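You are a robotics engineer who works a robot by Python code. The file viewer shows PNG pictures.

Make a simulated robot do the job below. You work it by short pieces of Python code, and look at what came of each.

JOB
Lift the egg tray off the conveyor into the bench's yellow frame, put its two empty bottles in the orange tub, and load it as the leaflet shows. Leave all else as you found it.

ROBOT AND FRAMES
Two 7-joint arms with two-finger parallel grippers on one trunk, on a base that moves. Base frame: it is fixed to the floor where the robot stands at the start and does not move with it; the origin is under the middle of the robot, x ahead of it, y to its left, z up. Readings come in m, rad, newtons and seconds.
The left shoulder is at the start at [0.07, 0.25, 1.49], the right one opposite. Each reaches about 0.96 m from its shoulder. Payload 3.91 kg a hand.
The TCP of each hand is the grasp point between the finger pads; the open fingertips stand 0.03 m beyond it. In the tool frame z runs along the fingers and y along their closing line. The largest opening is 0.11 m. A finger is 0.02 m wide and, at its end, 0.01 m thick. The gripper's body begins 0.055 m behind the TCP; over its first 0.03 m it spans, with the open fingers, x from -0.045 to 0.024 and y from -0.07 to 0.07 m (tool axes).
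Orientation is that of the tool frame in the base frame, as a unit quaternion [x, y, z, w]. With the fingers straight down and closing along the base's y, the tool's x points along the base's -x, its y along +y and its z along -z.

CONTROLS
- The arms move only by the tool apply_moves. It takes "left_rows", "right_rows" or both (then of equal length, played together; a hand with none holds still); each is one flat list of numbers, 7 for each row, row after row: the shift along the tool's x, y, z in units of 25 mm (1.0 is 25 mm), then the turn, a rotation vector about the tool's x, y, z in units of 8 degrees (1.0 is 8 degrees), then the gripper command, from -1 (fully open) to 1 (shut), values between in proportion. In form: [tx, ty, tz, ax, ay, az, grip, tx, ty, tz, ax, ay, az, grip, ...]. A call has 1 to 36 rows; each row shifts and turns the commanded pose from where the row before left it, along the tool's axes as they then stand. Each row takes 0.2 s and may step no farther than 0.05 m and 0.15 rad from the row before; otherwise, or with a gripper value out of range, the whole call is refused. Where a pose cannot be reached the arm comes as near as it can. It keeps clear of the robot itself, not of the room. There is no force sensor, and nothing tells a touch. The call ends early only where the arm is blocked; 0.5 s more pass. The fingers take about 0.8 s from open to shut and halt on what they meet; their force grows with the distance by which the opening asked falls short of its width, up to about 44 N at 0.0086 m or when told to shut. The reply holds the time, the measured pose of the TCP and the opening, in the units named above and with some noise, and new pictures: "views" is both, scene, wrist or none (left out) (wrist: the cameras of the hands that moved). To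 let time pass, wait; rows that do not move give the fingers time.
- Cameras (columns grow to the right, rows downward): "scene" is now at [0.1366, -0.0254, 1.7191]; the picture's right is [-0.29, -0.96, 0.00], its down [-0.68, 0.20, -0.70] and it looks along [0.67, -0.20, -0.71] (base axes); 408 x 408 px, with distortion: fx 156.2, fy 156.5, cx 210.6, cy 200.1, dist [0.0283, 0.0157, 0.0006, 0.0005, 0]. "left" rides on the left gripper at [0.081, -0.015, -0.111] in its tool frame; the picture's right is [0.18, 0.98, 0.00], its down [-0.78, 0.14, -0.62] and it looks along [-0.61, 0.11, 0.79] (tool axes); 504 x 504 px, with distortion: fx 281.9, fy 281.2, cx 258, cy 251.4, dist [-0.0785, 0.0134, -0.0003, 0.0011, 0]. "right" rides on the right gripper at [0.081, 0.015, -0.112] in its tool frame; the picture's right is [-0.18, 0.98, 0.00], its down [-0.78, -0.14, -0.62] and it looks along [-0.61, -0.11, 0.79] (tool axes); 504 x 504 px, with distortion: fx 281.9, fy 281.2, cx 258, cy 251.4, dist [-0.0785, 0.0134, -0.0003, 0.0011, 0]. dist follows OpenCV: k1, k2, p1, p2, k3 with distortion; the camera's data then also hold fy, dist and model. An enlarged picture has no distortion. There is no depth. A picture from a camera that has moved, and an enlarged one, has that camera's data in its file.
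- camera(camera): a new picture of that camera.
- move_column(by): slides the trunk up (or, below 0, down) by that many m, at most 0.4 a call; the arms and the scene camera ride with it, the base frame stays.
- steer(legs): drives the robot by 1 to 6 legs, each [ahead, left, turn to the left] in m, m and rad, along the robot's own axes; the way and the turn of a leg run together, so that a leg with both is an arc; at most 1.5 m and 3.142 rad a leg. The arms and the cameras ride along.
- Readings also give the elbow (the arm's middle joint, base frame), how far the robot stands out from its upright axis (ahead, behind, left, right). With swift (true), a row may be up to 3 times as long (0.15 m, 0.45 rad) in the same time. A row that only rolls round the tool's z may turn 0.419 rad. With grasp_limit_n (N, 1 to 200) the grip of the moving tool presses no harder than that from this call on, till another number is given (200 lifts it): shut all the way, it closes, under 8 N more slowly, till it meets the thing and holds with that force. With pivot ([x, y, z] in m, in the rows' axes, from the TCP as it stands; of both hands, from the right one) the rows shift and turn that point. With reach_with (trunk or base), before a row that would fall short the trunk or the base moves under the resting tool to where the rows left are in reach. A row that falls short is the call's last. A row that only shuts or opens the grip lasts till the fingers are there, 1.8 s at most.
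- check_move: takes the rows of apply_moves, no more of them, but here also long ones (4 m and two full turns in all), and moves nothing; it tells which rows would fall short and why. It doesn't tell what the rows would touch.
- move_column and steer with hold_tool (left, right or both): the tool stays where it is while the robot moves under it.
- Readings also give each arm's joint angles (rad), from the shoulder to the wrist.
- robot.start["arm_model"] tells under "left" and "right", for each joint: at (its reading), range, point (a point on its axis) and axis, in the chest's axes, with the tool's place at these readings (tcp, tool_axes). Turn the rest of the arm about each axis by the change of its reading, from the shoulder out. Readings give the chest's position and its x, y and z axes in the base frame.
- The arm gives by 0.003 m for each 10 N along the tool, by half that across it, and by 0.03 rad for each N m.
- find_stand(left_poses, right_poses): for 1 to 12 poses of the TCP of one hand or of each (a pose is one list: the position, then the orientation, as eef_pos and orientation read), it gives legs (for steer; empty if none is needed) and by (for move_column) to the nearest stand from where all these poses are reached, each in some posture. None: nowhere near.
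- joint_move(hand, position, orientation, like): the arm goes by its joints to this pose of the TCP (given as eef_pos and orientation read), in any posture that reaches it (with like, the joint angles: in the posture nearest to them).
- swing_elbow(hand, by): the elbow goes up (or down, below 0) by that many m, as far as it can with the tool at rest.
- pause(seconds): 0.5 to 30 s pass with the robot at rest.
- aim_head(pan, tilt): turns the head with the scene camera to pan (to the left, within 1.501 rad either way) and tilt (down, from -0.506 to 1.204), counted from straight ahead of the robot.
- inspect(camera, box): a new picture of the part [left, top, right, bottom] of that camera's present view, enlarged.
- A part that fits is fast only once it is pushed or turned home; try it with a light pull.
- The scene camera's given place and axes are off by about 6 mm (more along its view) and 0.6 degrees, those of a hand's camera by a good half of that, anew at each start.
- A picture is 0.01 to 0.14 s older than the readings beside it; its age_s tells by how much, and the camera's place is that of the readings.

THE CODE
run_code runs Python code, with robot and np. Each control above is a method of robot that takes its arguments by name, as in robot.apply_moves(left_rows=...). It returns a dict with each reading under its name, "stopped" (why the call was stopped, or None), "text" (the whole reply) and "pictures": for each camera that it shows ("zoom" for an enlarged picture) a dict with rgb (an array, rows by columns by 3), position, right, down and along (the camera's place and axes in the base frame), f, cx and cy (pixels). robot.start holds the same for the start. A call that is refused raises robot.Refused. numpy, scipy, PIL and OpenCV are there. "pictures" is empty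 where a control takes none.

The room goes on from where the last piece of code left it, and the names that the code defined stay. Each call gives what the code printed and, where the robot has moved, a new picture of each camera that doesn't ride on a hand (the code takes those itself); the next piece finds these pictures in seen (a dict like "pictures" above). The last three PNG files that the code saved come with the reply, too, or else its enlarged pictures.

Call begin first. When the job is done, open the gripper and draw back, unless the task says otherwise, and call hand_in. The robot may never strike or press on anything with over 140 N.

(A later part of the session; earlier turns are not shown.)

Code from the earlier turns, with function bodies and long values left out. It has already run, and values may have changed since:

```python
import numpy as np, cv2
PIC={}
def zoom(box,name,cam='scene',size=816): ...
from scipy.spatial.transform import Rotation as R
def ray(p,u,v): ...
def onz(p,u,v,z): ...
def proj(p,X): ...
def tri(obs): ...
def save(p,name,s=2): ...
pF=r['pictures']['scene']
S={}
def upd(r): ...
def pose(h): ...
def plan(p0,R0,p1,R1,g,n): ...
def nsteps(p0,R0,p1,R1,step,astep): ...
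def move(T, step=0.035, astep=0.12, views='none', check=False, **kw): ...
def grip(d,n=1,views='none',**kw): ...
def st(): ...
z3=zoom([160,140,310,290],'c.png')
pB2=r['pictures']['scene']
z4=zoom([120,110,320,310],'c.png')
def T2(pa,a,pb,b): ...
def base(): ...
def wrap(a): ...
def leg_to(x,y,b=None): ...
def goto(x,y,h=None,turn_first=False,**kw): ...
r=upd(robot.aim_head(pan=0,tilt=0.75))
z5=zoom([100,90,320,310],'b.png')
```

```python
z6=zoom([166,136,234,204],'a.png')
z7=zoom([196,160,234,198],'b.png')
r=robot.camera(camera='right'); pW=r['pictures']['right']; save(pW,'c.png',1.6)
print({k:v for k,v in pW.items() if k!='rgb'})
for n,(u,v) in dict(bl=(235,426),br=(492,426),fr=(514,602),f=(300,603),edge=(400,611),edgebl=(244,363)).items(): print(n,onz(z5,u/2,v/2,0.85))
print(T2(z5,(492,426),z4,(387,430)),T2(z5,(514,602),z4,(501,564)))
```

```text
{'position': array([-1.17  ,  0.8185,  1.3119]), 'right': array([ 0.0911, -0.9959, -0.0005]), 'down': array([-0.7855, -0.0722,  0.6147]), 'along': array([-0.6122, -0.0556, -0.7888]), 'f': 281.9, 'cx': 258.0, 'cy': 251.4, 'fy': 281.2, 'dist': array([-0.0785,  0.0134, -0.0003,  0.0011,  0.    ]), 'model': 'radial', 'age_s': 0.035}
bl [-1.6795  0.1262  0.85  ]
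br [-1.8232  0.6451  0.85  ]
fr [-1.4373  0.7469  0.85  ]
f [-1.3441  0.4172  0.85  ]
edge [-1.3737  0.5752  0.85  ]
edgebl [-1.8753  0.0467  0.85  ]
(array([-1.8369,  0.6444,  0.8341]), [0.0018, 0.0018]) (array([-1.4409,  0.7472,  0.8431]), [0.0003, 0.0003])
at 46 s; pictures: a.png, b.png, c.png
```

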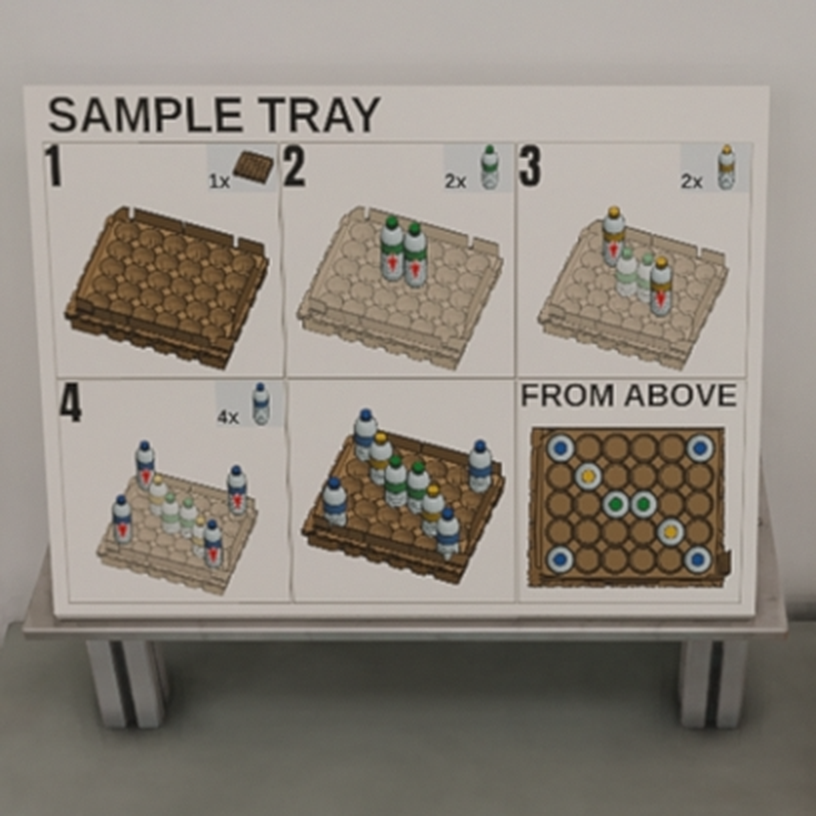

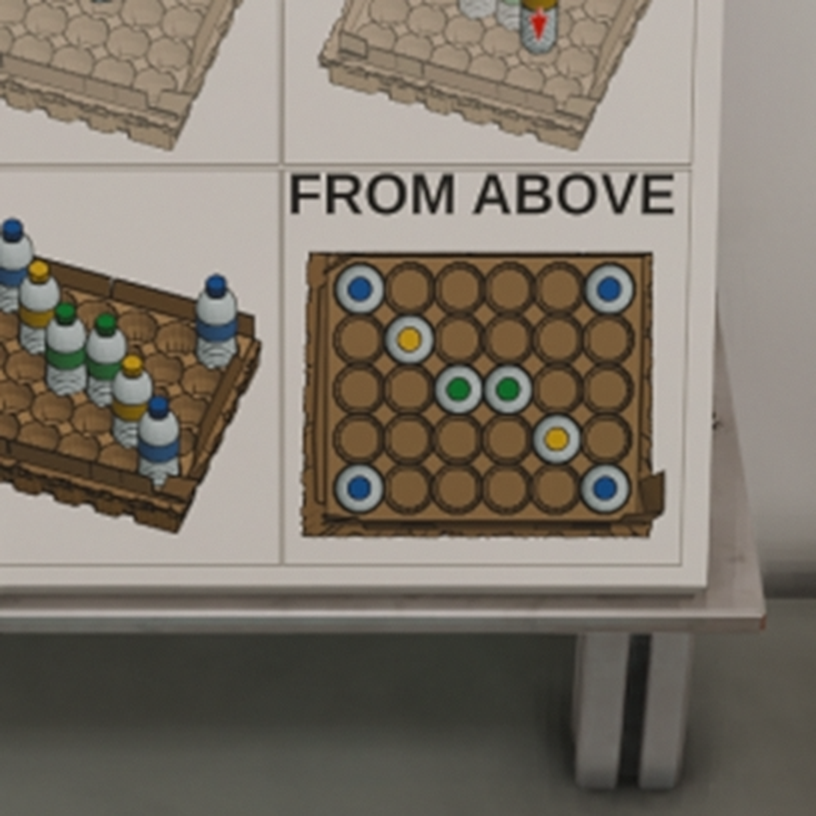

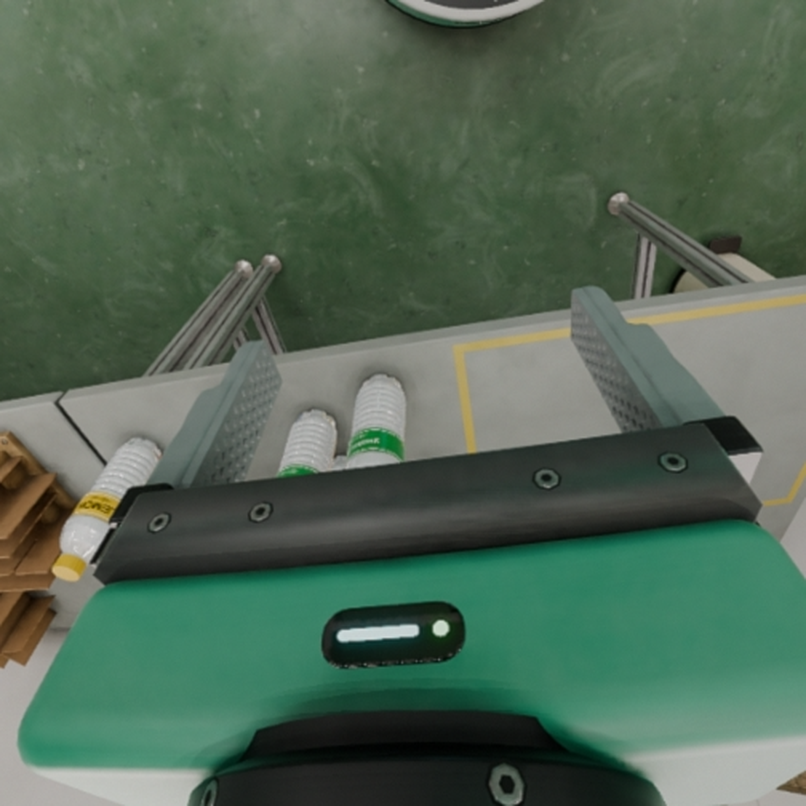

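```python
A=0.270
RA=R.from_euler('z',A)
def W(u,v,z): return RA.apply([u,v,z])
def U(p): return RA.inv().apply(p)
p0=robot.start['pictures']['scene']; p1=PIC[(0.6,0.5)]
for z in (0.85,0.9,0.95):
    print(z,[U(onz(pF,u/2,v/2,z)) for u,v in [(397,383),(520,352),(381,298),(487,282)]])
print('box',[U(onz(pF,u/2,v/2,0.8)) for u,v in [(453,412),(513,398),(540,466),(478,480)]])
print('frame',[U(onz(z5,u/2,v/2,0.85)) for u,v in [(235,426),(492,426),(514,602),(400,611)]])
print(U([*base()[:2],0]))
q=W(-0.3,0.0,0)
r=goto(-0.55,0.55)
r=goto(-0.55,0.55,A)
r=goto(q[0],q[1])
r=upd(robot.aim_head(pan=0,tilt=0.75)); save(r['pictures']['scene'],'a.png'); pC1=r['pictures']['scene']
zC1=zoom([140,120,300,280],'b.png')
```

```text
0.85 [array([ 0.7352, -0.1189,  0.85  ]), array([ 0.7506, -0.5737,  0.85  ]), array([ 1.1669, -0.1521,  0.85  ]), array([ 1.1453, -0.605 ,  0.85  ])]
0.9 [array([ 0.6993, -0.114 ,  0.9   ]), array([ 0.7138, -0.5421,  0.9   ]), array([ 1.1056, -0.1452,  0.9   ]), array([ 1.0854, -0.5716,  0.9   ])]
0.95 [array([ 0.6634, -0.1091,  0.95  ]), array([ 0.677 , -0.5105,  0.95  ]), array([ 1.0444, -0.1383,  0.95  ]), array([ 1.0254, -0.5382,  0.95  ])]
box [array([ 0.6052, -0.2776,  0.8   ]), array([ 0.6034, -0.4936,  0.8   ]), array([ 0.3581, -0.4693,  0.8   ]), array([ 0.3665, -0.2746,  0.8   ])]
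frame [array([-1.585 ,  0.5696,  0.85  ]), array([-1.5851,  1.108 ,  0.85  ]), array([-1.186 ,  1.1032,  0.85  ]), array([-1.1705,  0.9207,  0.85  ])]
[-0.5699  0.9367  0.    ]
base [-0.5498  0.5527 -2.867 ]
base [-0.5487  0.5527  0.264 ]
base [-0.2885 -0.0843  0.26  ]
at 61 s; pictures: scene, a.png, b.png
```

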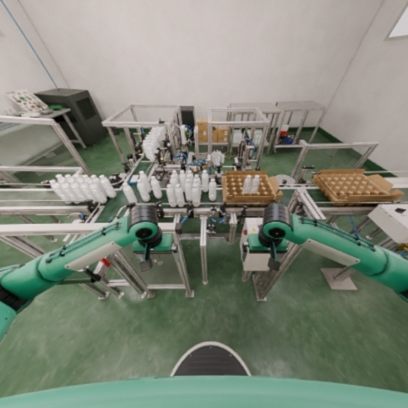

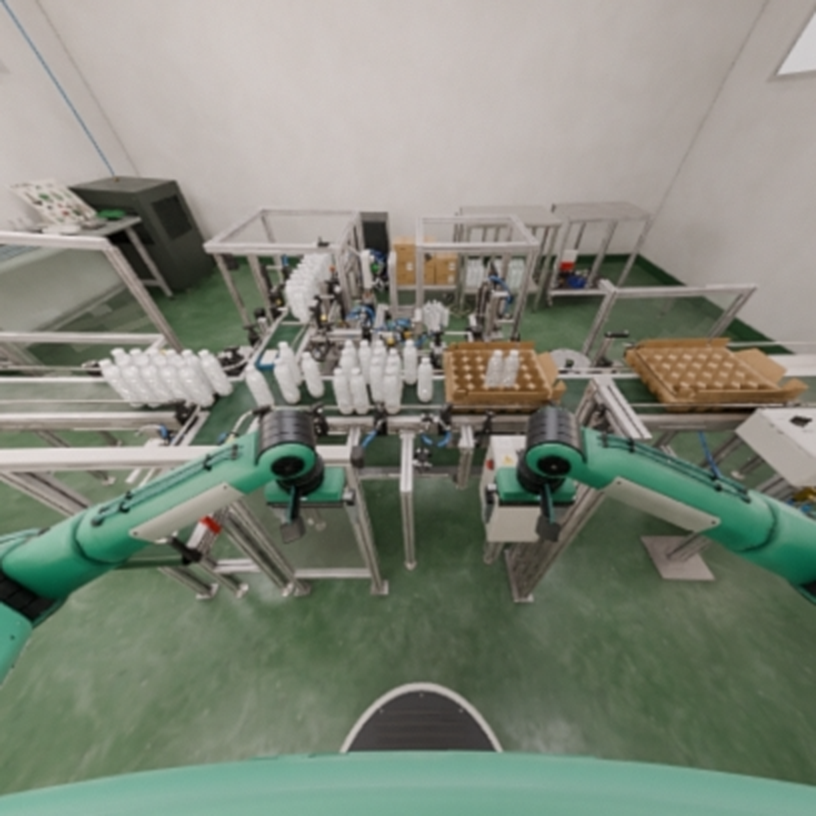

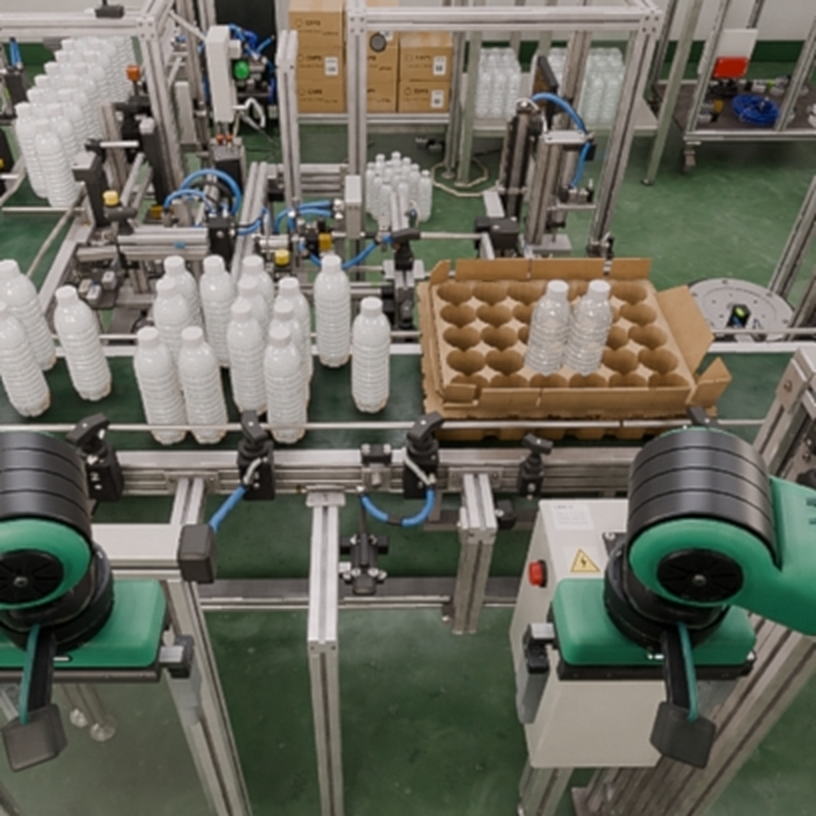

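```python
zC1t=zoom([215,155,295,235],'a.png')
q=W(-0.25,-0.33,0)
r=goto(q[0],q[1],A)
def RB(): return R.from_euler('z',base()[2])
def Bp(x,y,z): b=base(); return RB().apply([x,y,z])+np.array([b[0],b[1],0])
RD=R.from_quat([0,1,0,0])
r=move({'left':(Bp(0.42,0.3,1.28),RA*RD),'right':(Bp(0.42,-0.3,1.28),RA*RD)})
r=upd(robot.aim_head(pan=0,tilt=0.75)); pC2=r['pictures']['scene']
zC2=zoom([120,130,300,310],'b.png')
zC2t=zoom([170,155,255,240],'c.png')
```

```text
base [-0.1504 -0.3884  0.265 ]
at 67 s; pictures: scene, a.png, b.png, c.png
```

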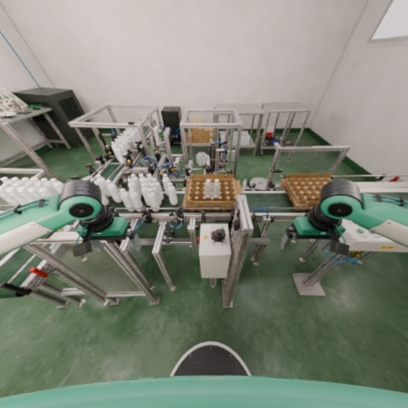

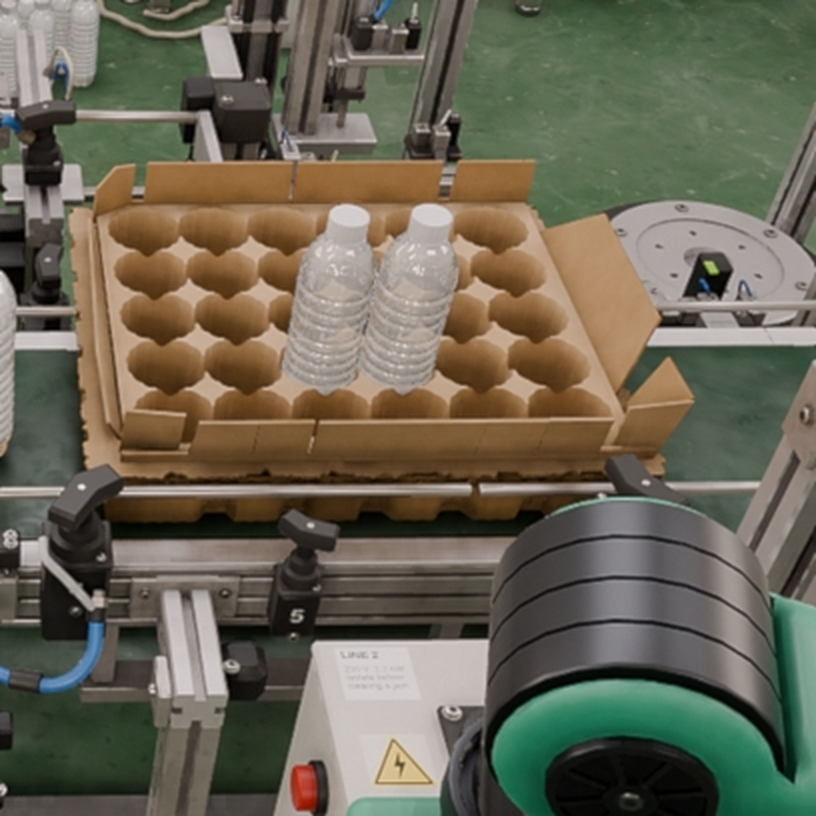

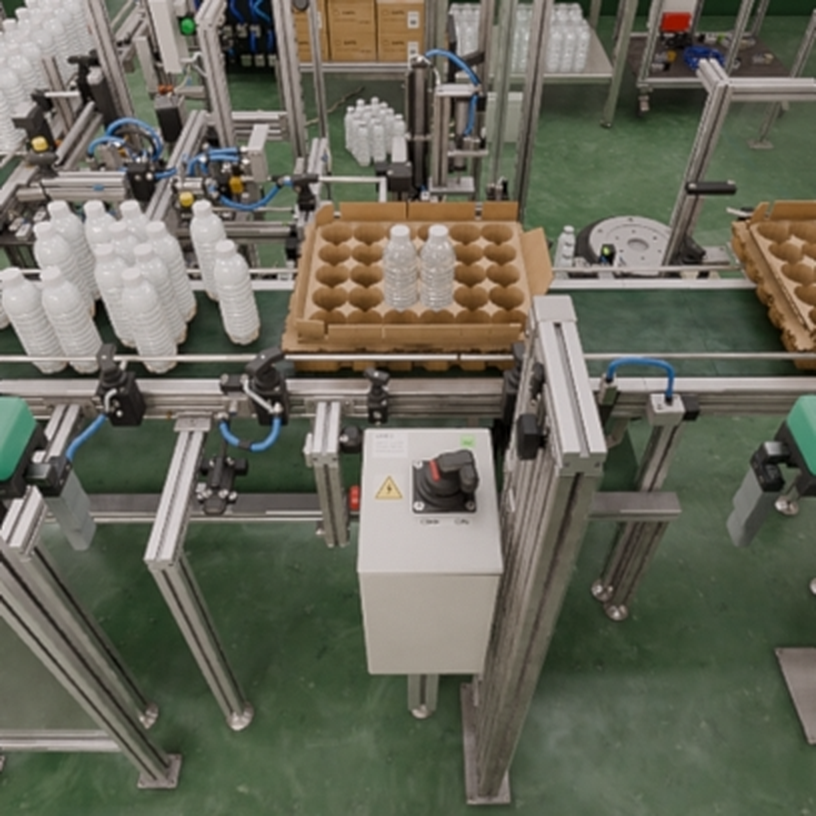

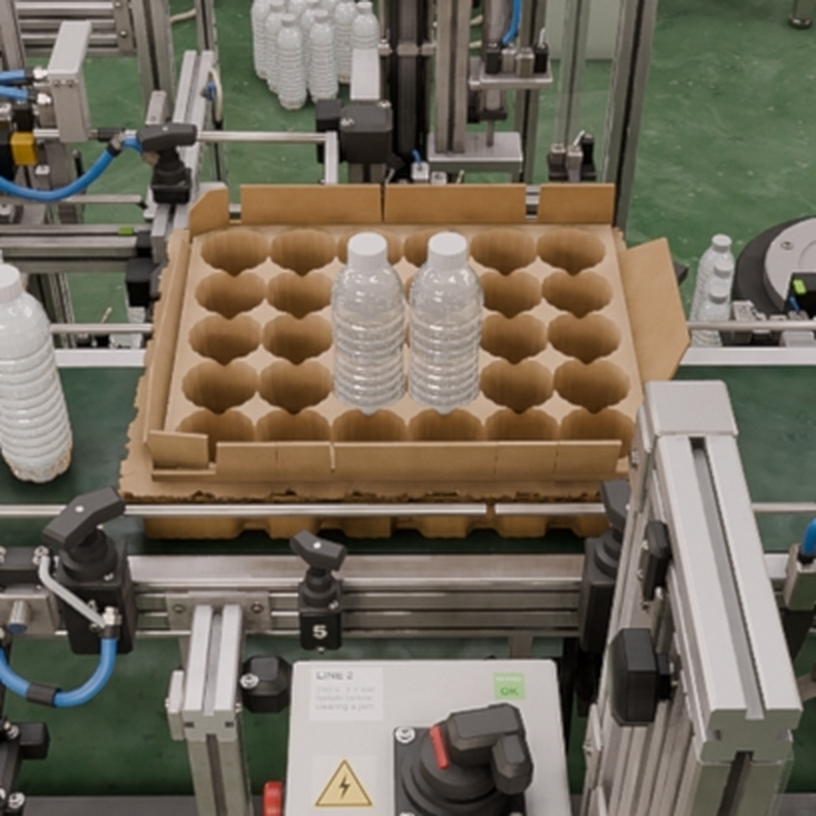

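```python
def TU(n,pa,a,pb,b):
    X,e=T2(pa,a,pb,b); print(n,U(X),e); return U(X)
TU('far wall TR',zC1t,(535,160),zC2t,(614,184))
TU('far wall TL',zC1t,(148,162),zC2t,(241,185))
TU('near wall TR',zC1t,(613,418),zC2t,(620,441))
TU('near wall TL',zC1t,(198,422),zC2t,(217,443))
TU('near tab TL',zC1t,(127,410),zC2t,(149,431))
TU('flange NL',zC1t,(85,466),zC2t,(120,493))
TU('flange FL',zC1t,(69,209),zC2t,(171,231))
TU('flap far top',zC1t,(603,213),zC2t,(664,237))
TU('flap near top',zC1t,(661,320),zC2t,(692,343))
TU('cap1',zC1t,(349,213),zC2t,(367,243))
TU('cap2',zC1t,(430,213),zC2t,(447,242))
TU('rail gap',zC1t,(474,490),zC2t,(490,510))
TU('knob5',zC1t,(311,527),zC2t,(319,546))
TU('knobL',zC1t,(83,488),zC2t,(80,508))
TU('box FL',zC1t,(313,642),zC2t,(294,661))
TU('post far TL',zC1,(795,350),zC2t,(648,382))
TU('white bottle',zC1,(371,303),zC2,(224,246))
TU('post near',pC1,(636,436),zC2,(557,457))
print('post foot',U(onz(zC2,468/2,803/2,0)),U(onz(zC2,510/2,803/2,0)))
TU('box near',zC1,(535,766),zC2,(368,673))
```

```text
far wall TR [ 1.1052 -0.5552  0.9098] [0.0002, 0.0002]
far wall TL [ 1.1094 -0.1971  0.9072] [0.0003, 0.0003]
near wall TR [ 0.7543 -0.5207  0.9033] [0.0001, 0.0001]
near wall TL [ 0.7551 -0.2015  0.9017] [0.0, 0.0]
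near tab TL [ 0.7637 -0.1473  0.9069] [0.0, 0.0]
flange NL [ 0.7553 -0.1179  0.8506] [0.0037, 0.0037]
flange FL [ 1.1023 -0.1257  0.8595] [0.0011, 0.0011]
flap far top [ 1.0163 -0.5907  0.9118] [0.0002, 0.0002]
flap near top [ 0.8695 -0.5947  0.9077] [0.0001, 0.0001]
cap1 [ 0.8697 -0.3207  1.0135] [0.001, 0.001]
cap2 [ 0.8732 -0.3847  1.0112] [0.0005, 0.0005]
rail gap [ 0.7287 -0.4187  0.8518] [0.0002, 0.0002]
knob5 [ 0.6844 -0.283   0.8578] [0.0001, 0.0001]
knobL [ 0.6721 -0.1068  0.9134] [0.0005, 0.0005]
box FL [ 0.5787 -0.2676  0.8493] [0.0001, 0.0001]
post far TL [ 0.5078 -0.4785  1.18  ] [0.0015, 0.0015]
white bottle [ 0.8327 -0.0328  1.0084] [0.0004, 0.0004]
post near [ 0.2698 -0.4639  1.2081] [0.0037, 0.0037]
post foot [ 0.2828 -0.4536  0.    ] [ 0.2824 -0.5396  0.    ]
box near [ 0.3401 -0.2684  0.53  ] [0.0003, 0.0003]
at 67 s; pictures: none, as the robot has not moved
```

```python
for n,(u,v) in dict(guardfootFR=(178,786),guardfootBR=(182,756),guardleg2=(146,720),thin=(238,720),conv=(421,712),postL=(468,803),postbackL=(462,686),postR=(510,803),legR=(615,612)).items(): print(n,U(onz(zC2,u/2,v/2,0)))
for z in (0.2,0.3,0.4,0.5): print(z,U(onz(pC2,210,342,z))-U([*base()[:2],0]),U(onz(pC2,171,374,z))-U([*base()[:2],0]))
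TU('thin top',zC1,(322,645),zC2,(159,560))
TU('guard top',zC1,(197,520),zC2,(36,488))
TU('box near top',pC1,(486,470),zC2,(360,571))
TU('stub',zC1,(478,535),zC2,(321,455))
zoom([177,170,207,215],'a.png')
zoom([215,170,255,215],'b.png')
print(robot.find_stand(left_poses=[list(W(0.755,-0.22,0.9))+list((RA*R.from_euler('z',np.pi/2)*RD).as_quat())],right_poses=[list(W(0.755,-0.48,0.9))+list((RA*R.from_euler('z',-np.pi/2)*RD).as_quat())]))
```

```text
guardfootFR [0.3157 0.1467 0.    ]
guardfootBR [0.3709 0.151  0.    ]
guardleg2 [0.4418 0.2464 0.    ]
thin [ 0.4408  0.0436 -0.    ]
conv [ 0.4551 -0.3601  0.    ]
postL [ 0.2828 -0.4536  0.    ]
postbackL [ 0.5093 -0.4543  0.    ]
postR [ 0.2824 -0.5396  0.    ]
legR [ 0.6791 -0.8391  0.    ]
0.2 [0.2865 0.0038 0.2   ] [0.1496 0.2524 0.2   ]
0.3 [0.2769 0.0035 0.3   ] [0.149  0.2359 0.3   ]
0.4 [0.2673 0.0032 0.4   ] [0.1484 0.2193 0.4   ]
0.5 [0.2577 0.003  0.5   ] [0.1478 0.2027 0.5   ]
thin top [0.4293 0.0406 0.7244] [0.0015, 0.0015]
guard top [0.4757 0.1876 0.8964] [0.028, 0.028]
box near top [ 0.4139 -0.2493  0.8075] [0.0436, 0.0436]
stub [ 0.5946 -0.1911  0.7561] [0.0033, 0.0033]
{'stopped': None, 'text': 'legs: [[0.375, 0.15, 0.0]]\nby: -0.4', 'legs': [[0.375, 0.15, 0.0]], 'by': -0.4, 'pictures': {}}
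at 67 s; pictures: scene, a.png, b.png
```

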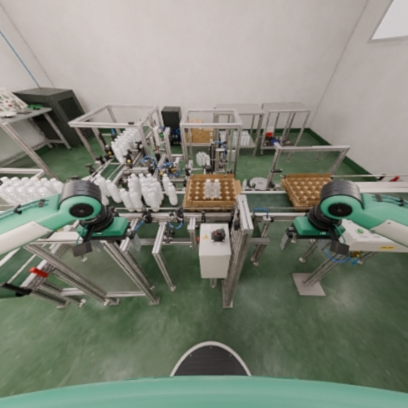

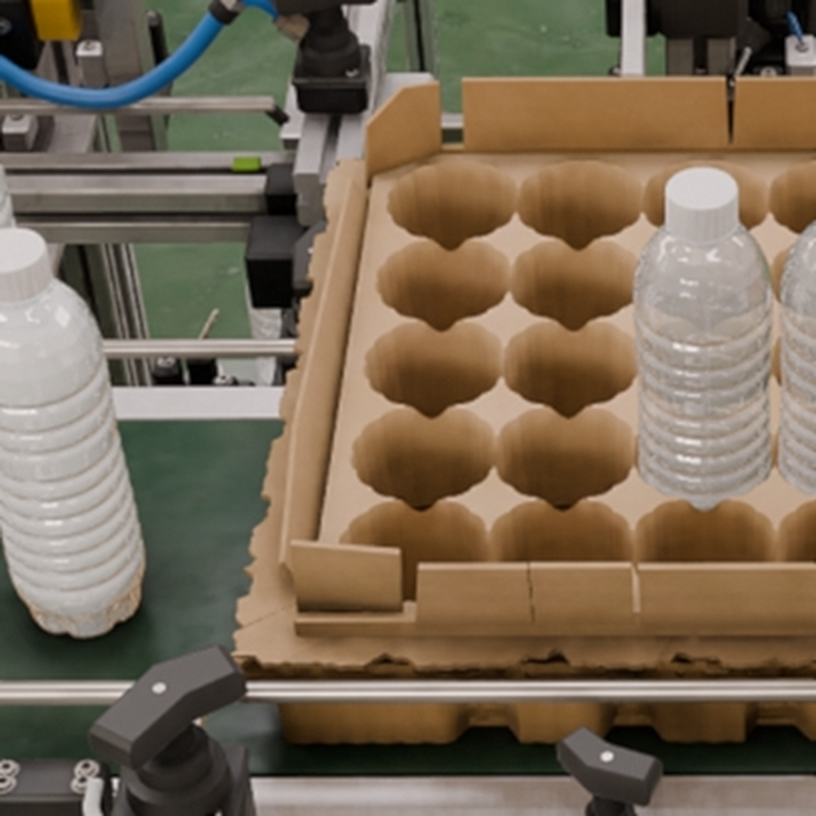

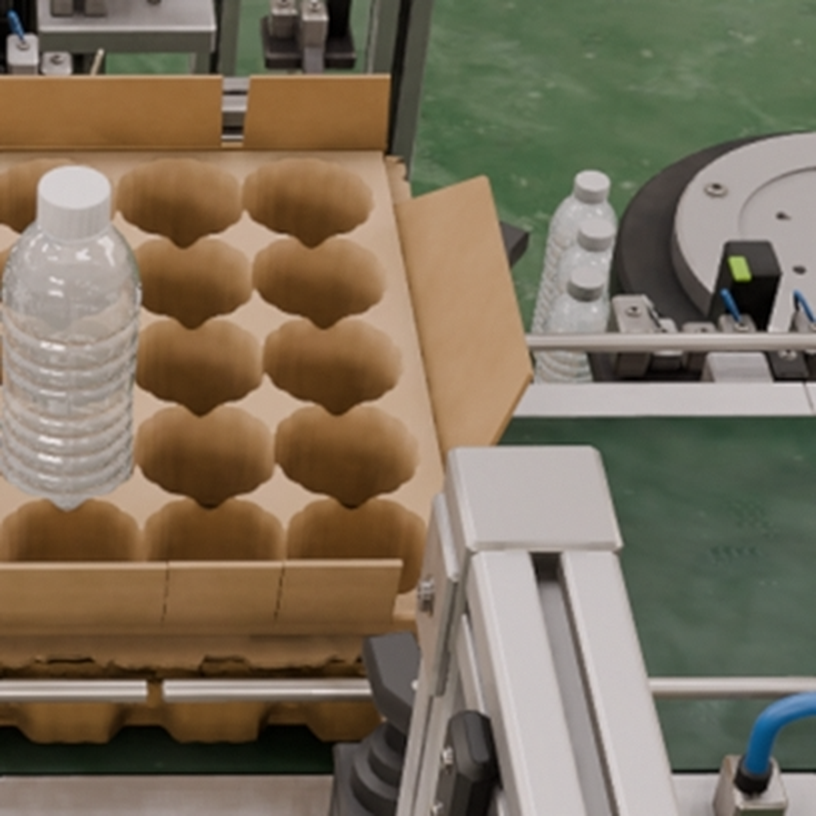

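```python
r=move({'left':(Bp(0.45,0.15,1.25),RB()*R.from_euler('z',-2.6)*RD),'right':(Bp(0.42,-0.3,1.33),RA*R.from_euler('z',np.pi/2)*RD)},views='wrist')
pK=r['pictures']['left']; save(pK,'a.png',1.6)
st(); print(S['left_joint angles'],S['right_joint angles'])
```

```text
t 72.6
left_eef_pos [0.2448, -0.1225, 1.2497]
left_orientation [0.919, 0.394, 0.0, 0.0]
left_opening 0.1101
left_elbow [0.0605, 0.1941, 1.3754]
right_eef_pos [0.331, -0.5677, 1.3331]
right_orientation [0.798, -0.603, 0.0, 0.002]
right_opening 0.1103
right_elbow [0.2369, -0.913, 1.4231]
robot x, y, heading [-0.1504, -0.3882, 0.265]
stands out [0.54, 0.29, 0.583, 0.688]
chest position [-0.146, -0.3875, 1.4887]
[1.182, 0.74, -1.272, 2.175, 1.347, -1.754, -1.227] [1.127, 1.147, -0.949, 2.307, 1.578, -1.848, -0.476]
at 73 s; pictures: scene, a.png
```

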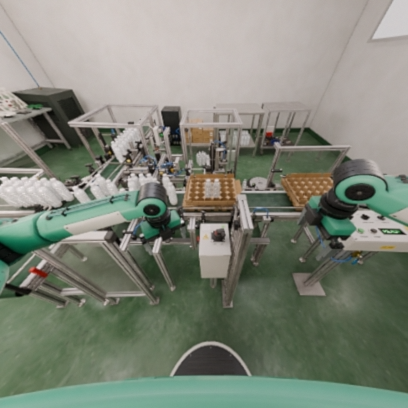

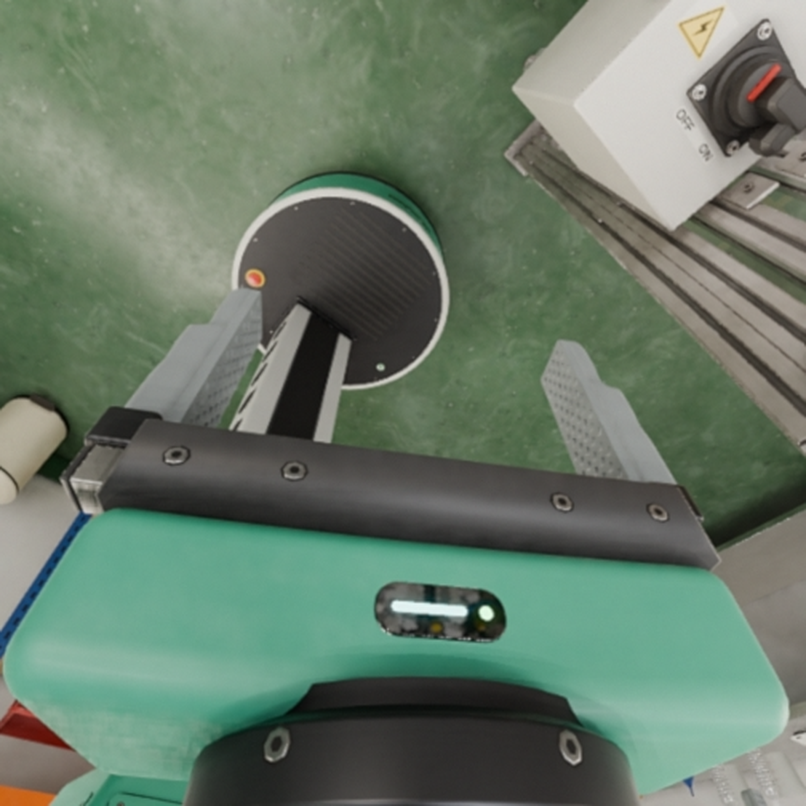

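```python
RLg=RA*R.from_euler('z',-np.pi/2)*RD
RRg=RA*R.from_euler('z',np.pi/2)*RD
r=move({'left':(Bp(0.45,0.12,1.36),RLg),'right':(Bp(0.45,-0.25,1.36),RRg)})
st(); print(S['left_joint angles'],S['right_joint angles'])
q=W(-0.12,-0.16,0)
r=goto(q[0],q[1])
r=upd(robot.aim_head(pan=0,tilt=0.85)); pC3=r['pictures']['scene']; save(pC3,'a.png')
print(U([*base()[:2],0]))
pl=robot.camera(camera='left')['pictures']['left']; save(pl,'b.png',1.6)
pr=robot.camera(camera='right')['pictures']['right']; save(pr,'c.png',1.6)
```

```text
t 74.9
left_eef_pos [0.2522, -0.1539, 1.3601]
left_orientation [0.606, 0.796, 0.0, 0.001]
left_opening 0.1101
left_elbow [0.1075, 0.1789, 1.4773]
right_eef_pos [0.3493, -0.5117, 1.3588]
right_orientation [0.796, -0.605, 0.0, -0.004]
right_opening 0.1103
right_elbow [0.2857, -0.8663, 1.457]
robot x, y, heading [-0.1504, -0.3882, 0.265]
stands out [0.522, 0.29, 0.554, 0.655]
chest position [-0.1491, -0.3868, 1.4917]
[1.504, 0.658, -1.323, 2.149, 1.637, -1.773, -0.077] [1.379, 1.005, -1.168, 2.22, 1.627, -1.819, -0.375]
base [-0.0734 -0.1941  0.263 ]
[-0.1227 -0.1677  0.    ]
at 78 s; pictures: scene, a.png, b.png, c.png
```

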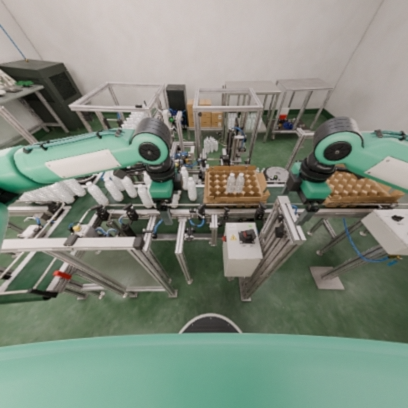

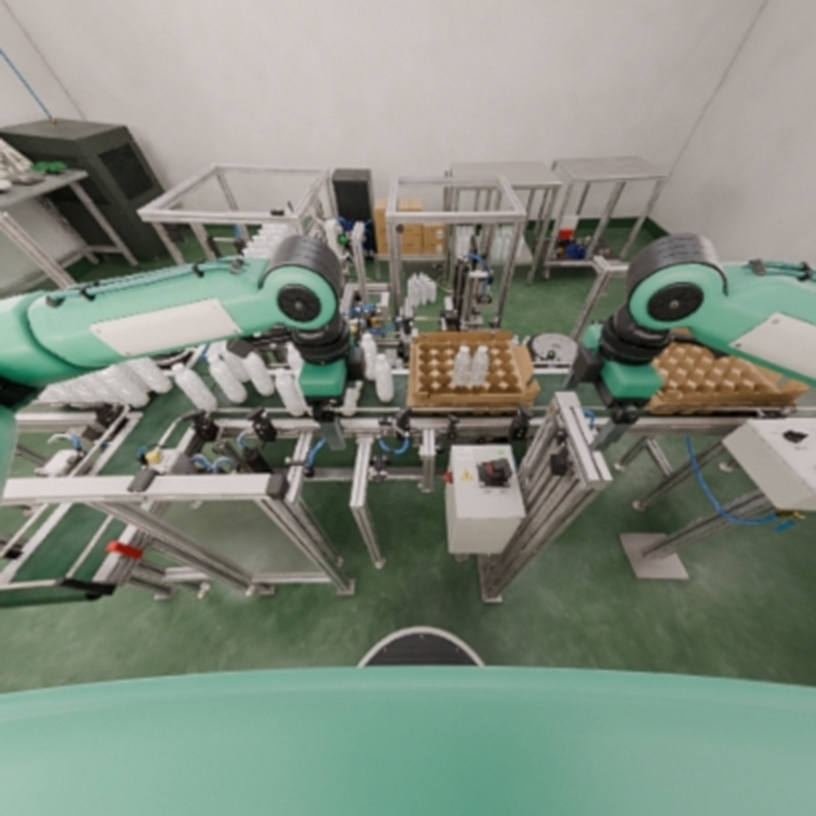

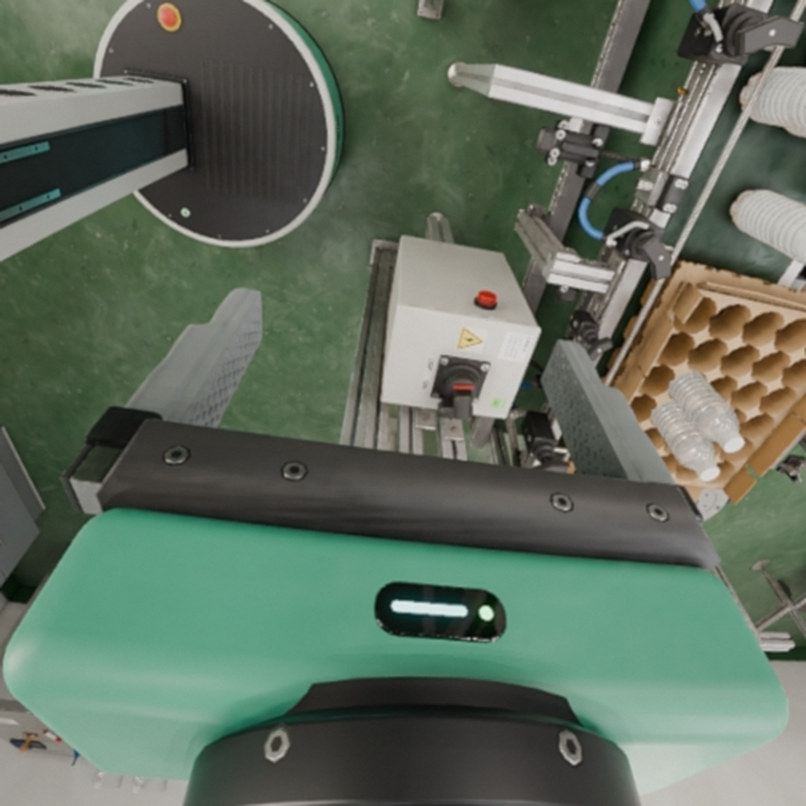

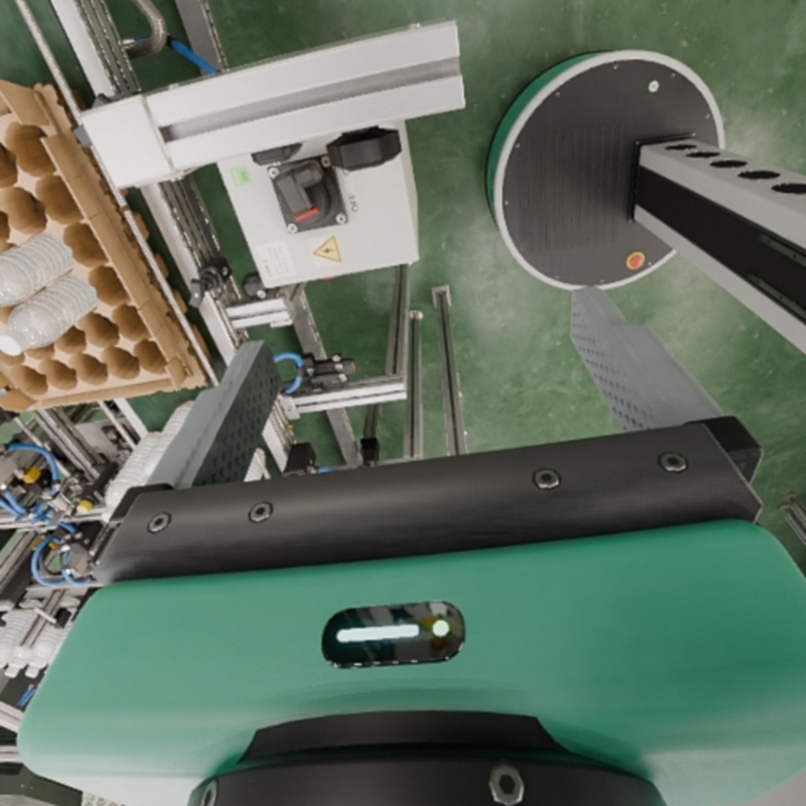

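```python
def TT(n,*obs):
    X,e=tri([(p,u/s,v/s) for p,u,v,s in obs]); print(n,U(X),e); return U(X)
TT('post far TL',(pr,118,188,1.6),(zC2t,648,382,2),(pC3,556,393,2))
TT('post near TL',(pr,465,107,1.6),(zC2,557,457,2),(pC3,587,481,2))
TT('post near TR',(pr,457,22,1.6),(zC2,606,452,2),(pC3,611,478,2))
TT('guard top near corner',(pC3,282,497,2),(pC2,101*1,244,1))
TT('box near TL',(pr,417,262,1.6),(zC2,360,571,2),(pl,396,304,1.6))
print('feet',U(onz(pC3,354/2,594/2,0)),U(onz(pC3,482/2,601/2,0)),U(onz(pC3,380/2,565/2,0)))
q=W(0.11,-0.16,0)
r=goto(q[0],q[1],A-0.1)
print(U([*base()[:2],0]))
pl=robot.camera(camera='left')['pictures']['left']; save(pl,'b.png',1.6)
pr=robot.camera(camera='right')['pictures']['right']; save(pr,'c.png',1.6)
st()
```

```text
post far TL [ 0.4966 -0.4749  1.1915] [0.0006, 0.0007, 0.0008]
post near TL [ 0.2883 -0.4736  1.1771] [0.0006, 0.0018, 0.0014]
post near TR [ 0.2886 -0.5145  1.1859] [0.0013, 0.0018, 0.0014]
guard top near corner [0.2501 0.0928 1.1658] [0.016, 0.016]
box near TL [ 0.3484 -0.2677  0.8459] [0.0031, 0.0028, 0.0032]
feet [0.3143 0.1479 0.    ] [ 0.2835 -0.4485  0.    ] [0.4338 0.0364 0.    ]
base [ 0.1536 -0.1201  0.172 ]
[ 0.116  -0.1567  0.    ]
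t 81.3
left_eef_pos [0.5752, 0.0731, 1.3594]
left_orientation [0.644, 0.765, 0.001, -0.001]
left_opening 0.1101
left_elbow [0.4604, 0.4195, 1.4751]
right_eef_pos [0.637, -0.2937, 1.3583]
right_orientation [0.767, -0.642, 0.0, -0.003]
right_opening 0.1103
right_elbow [0.5424, -0.6419, 1.4561]
robot x, y, heading [0.1536, -0.1201, 0.172]
stands out [0.524, 0.29, 0.553, 0.656]
chest position [0.154, -0.1226, 1.4929]
at 81 s; pictures: scene, b.png, c.png
```

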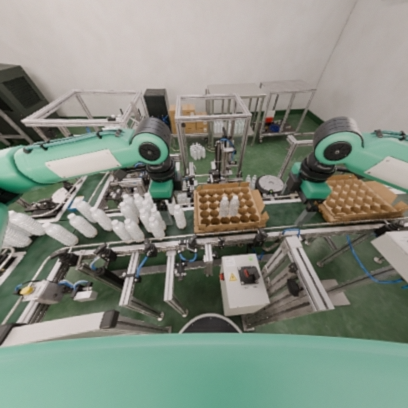

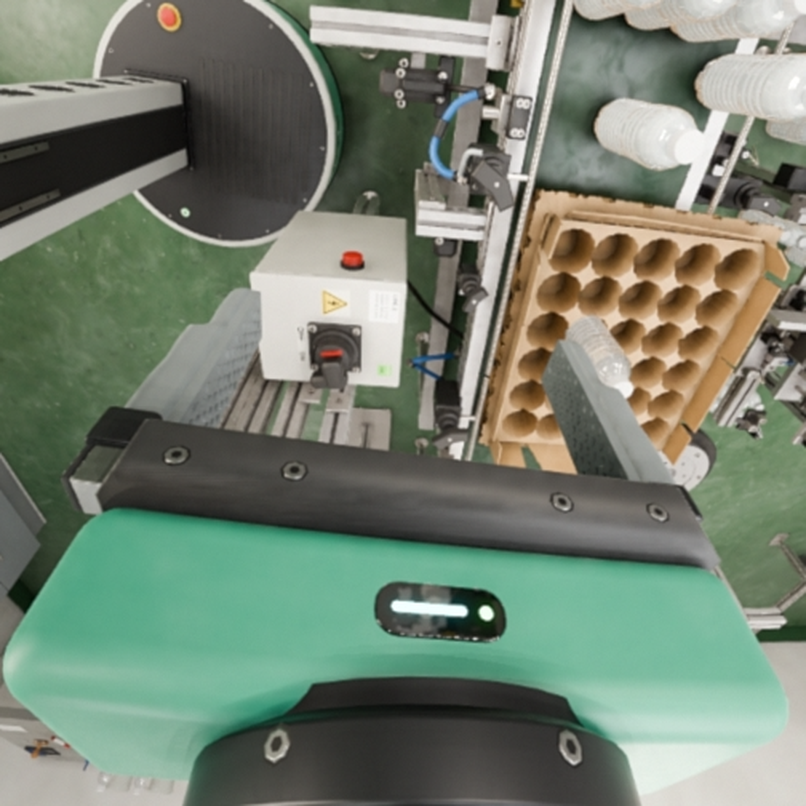

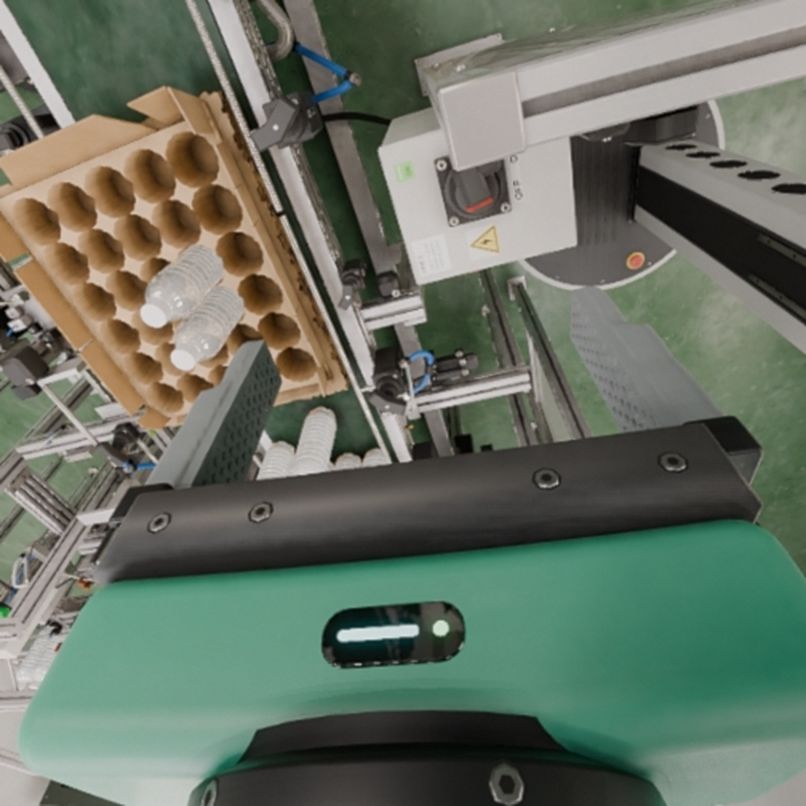

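```python
print(move({'left':(W(0.755,-0.215,0.9),RLg),'right':(W(0.755,-0.48,0.9),RRg)},check=True))
r=move({'left':(W(0.755,-0.19,1.3),RLg),'right':(W(0.755,-0.50,1.3),RRg)})
def el(): print('elbows',U(S['left_elbow']),U(S['right_elbow']),'tcp',U(S['left_eef_pos']),U(S['right_eef_pos']),'chest',S['chest position'][2])
el()
r=move({'left':(W(0.755,-0.19,1.1),RLg),'right':(W(0.755,-0.50,1.1),RRg)},views='wrist')
el()
pl2=r['pictures']['left']; save(pl2,'b.png',1.6)
pr2=r['pictures']['right']; save(pr2,'c.png',1.6)
```

```text
every row is in reach
elbows [0.5985 0.1471 1.4514] [ 0.4382 -0.6926  1.4387] tcp [ 0.7569 -0.1886  1.298 ] [ 0.7542 -0.4972  1.3007] chest 1.494
elbows [0.5781 0.1319 1.3608] [ 0.4311 -0.6705  1.3538] tcp [ 0.7544 -0.1914  1.1005] [ 0.7571 -0.5012  1.1009] chest 1.4956
at 86 s; pictures: scene, b.png, c.png
```

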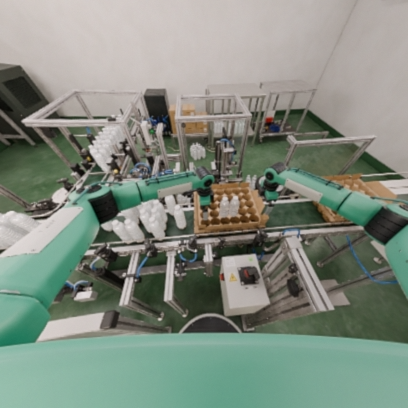

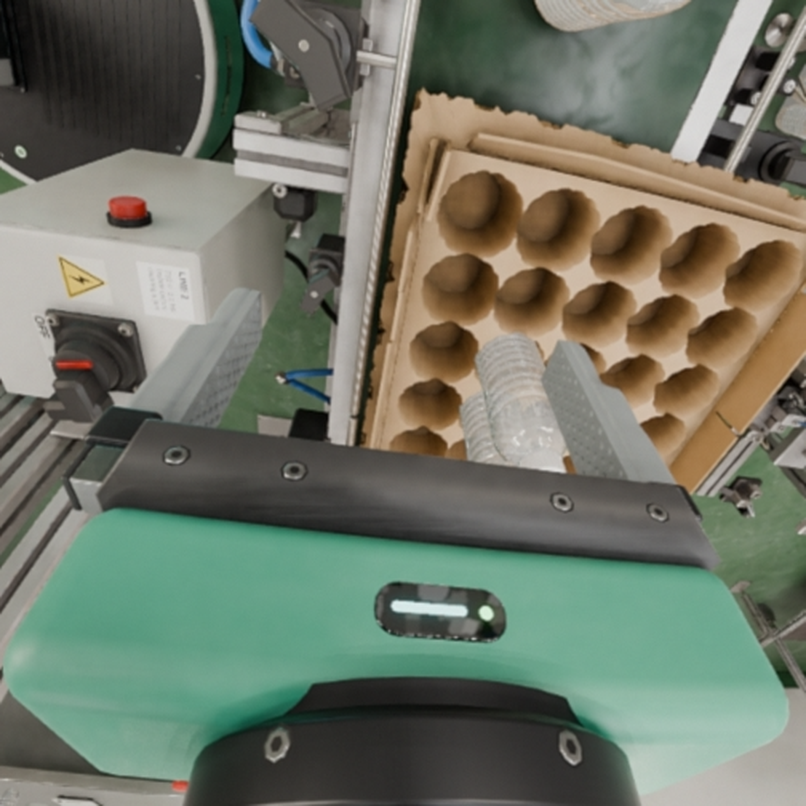

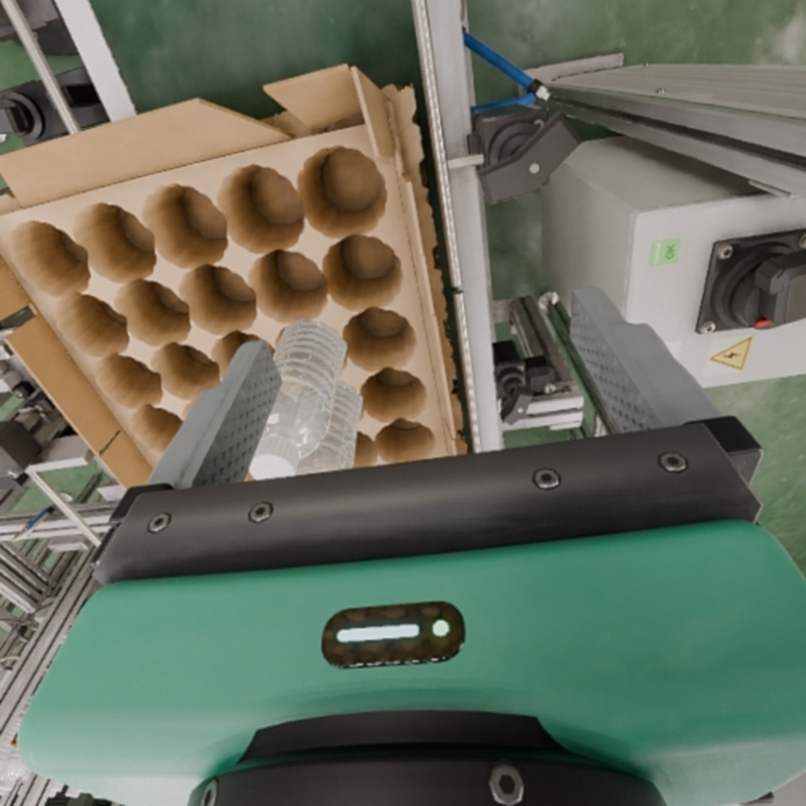

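```python
zl=zoom([190,50,380,240],'a.png','left')
zr=zoom([160,30,350,220],'b.png','right')
zs=zoom([188,170,278,260],'c.png')
```

```text
at 86 s; pictures: a.png, b.png, c.png
```

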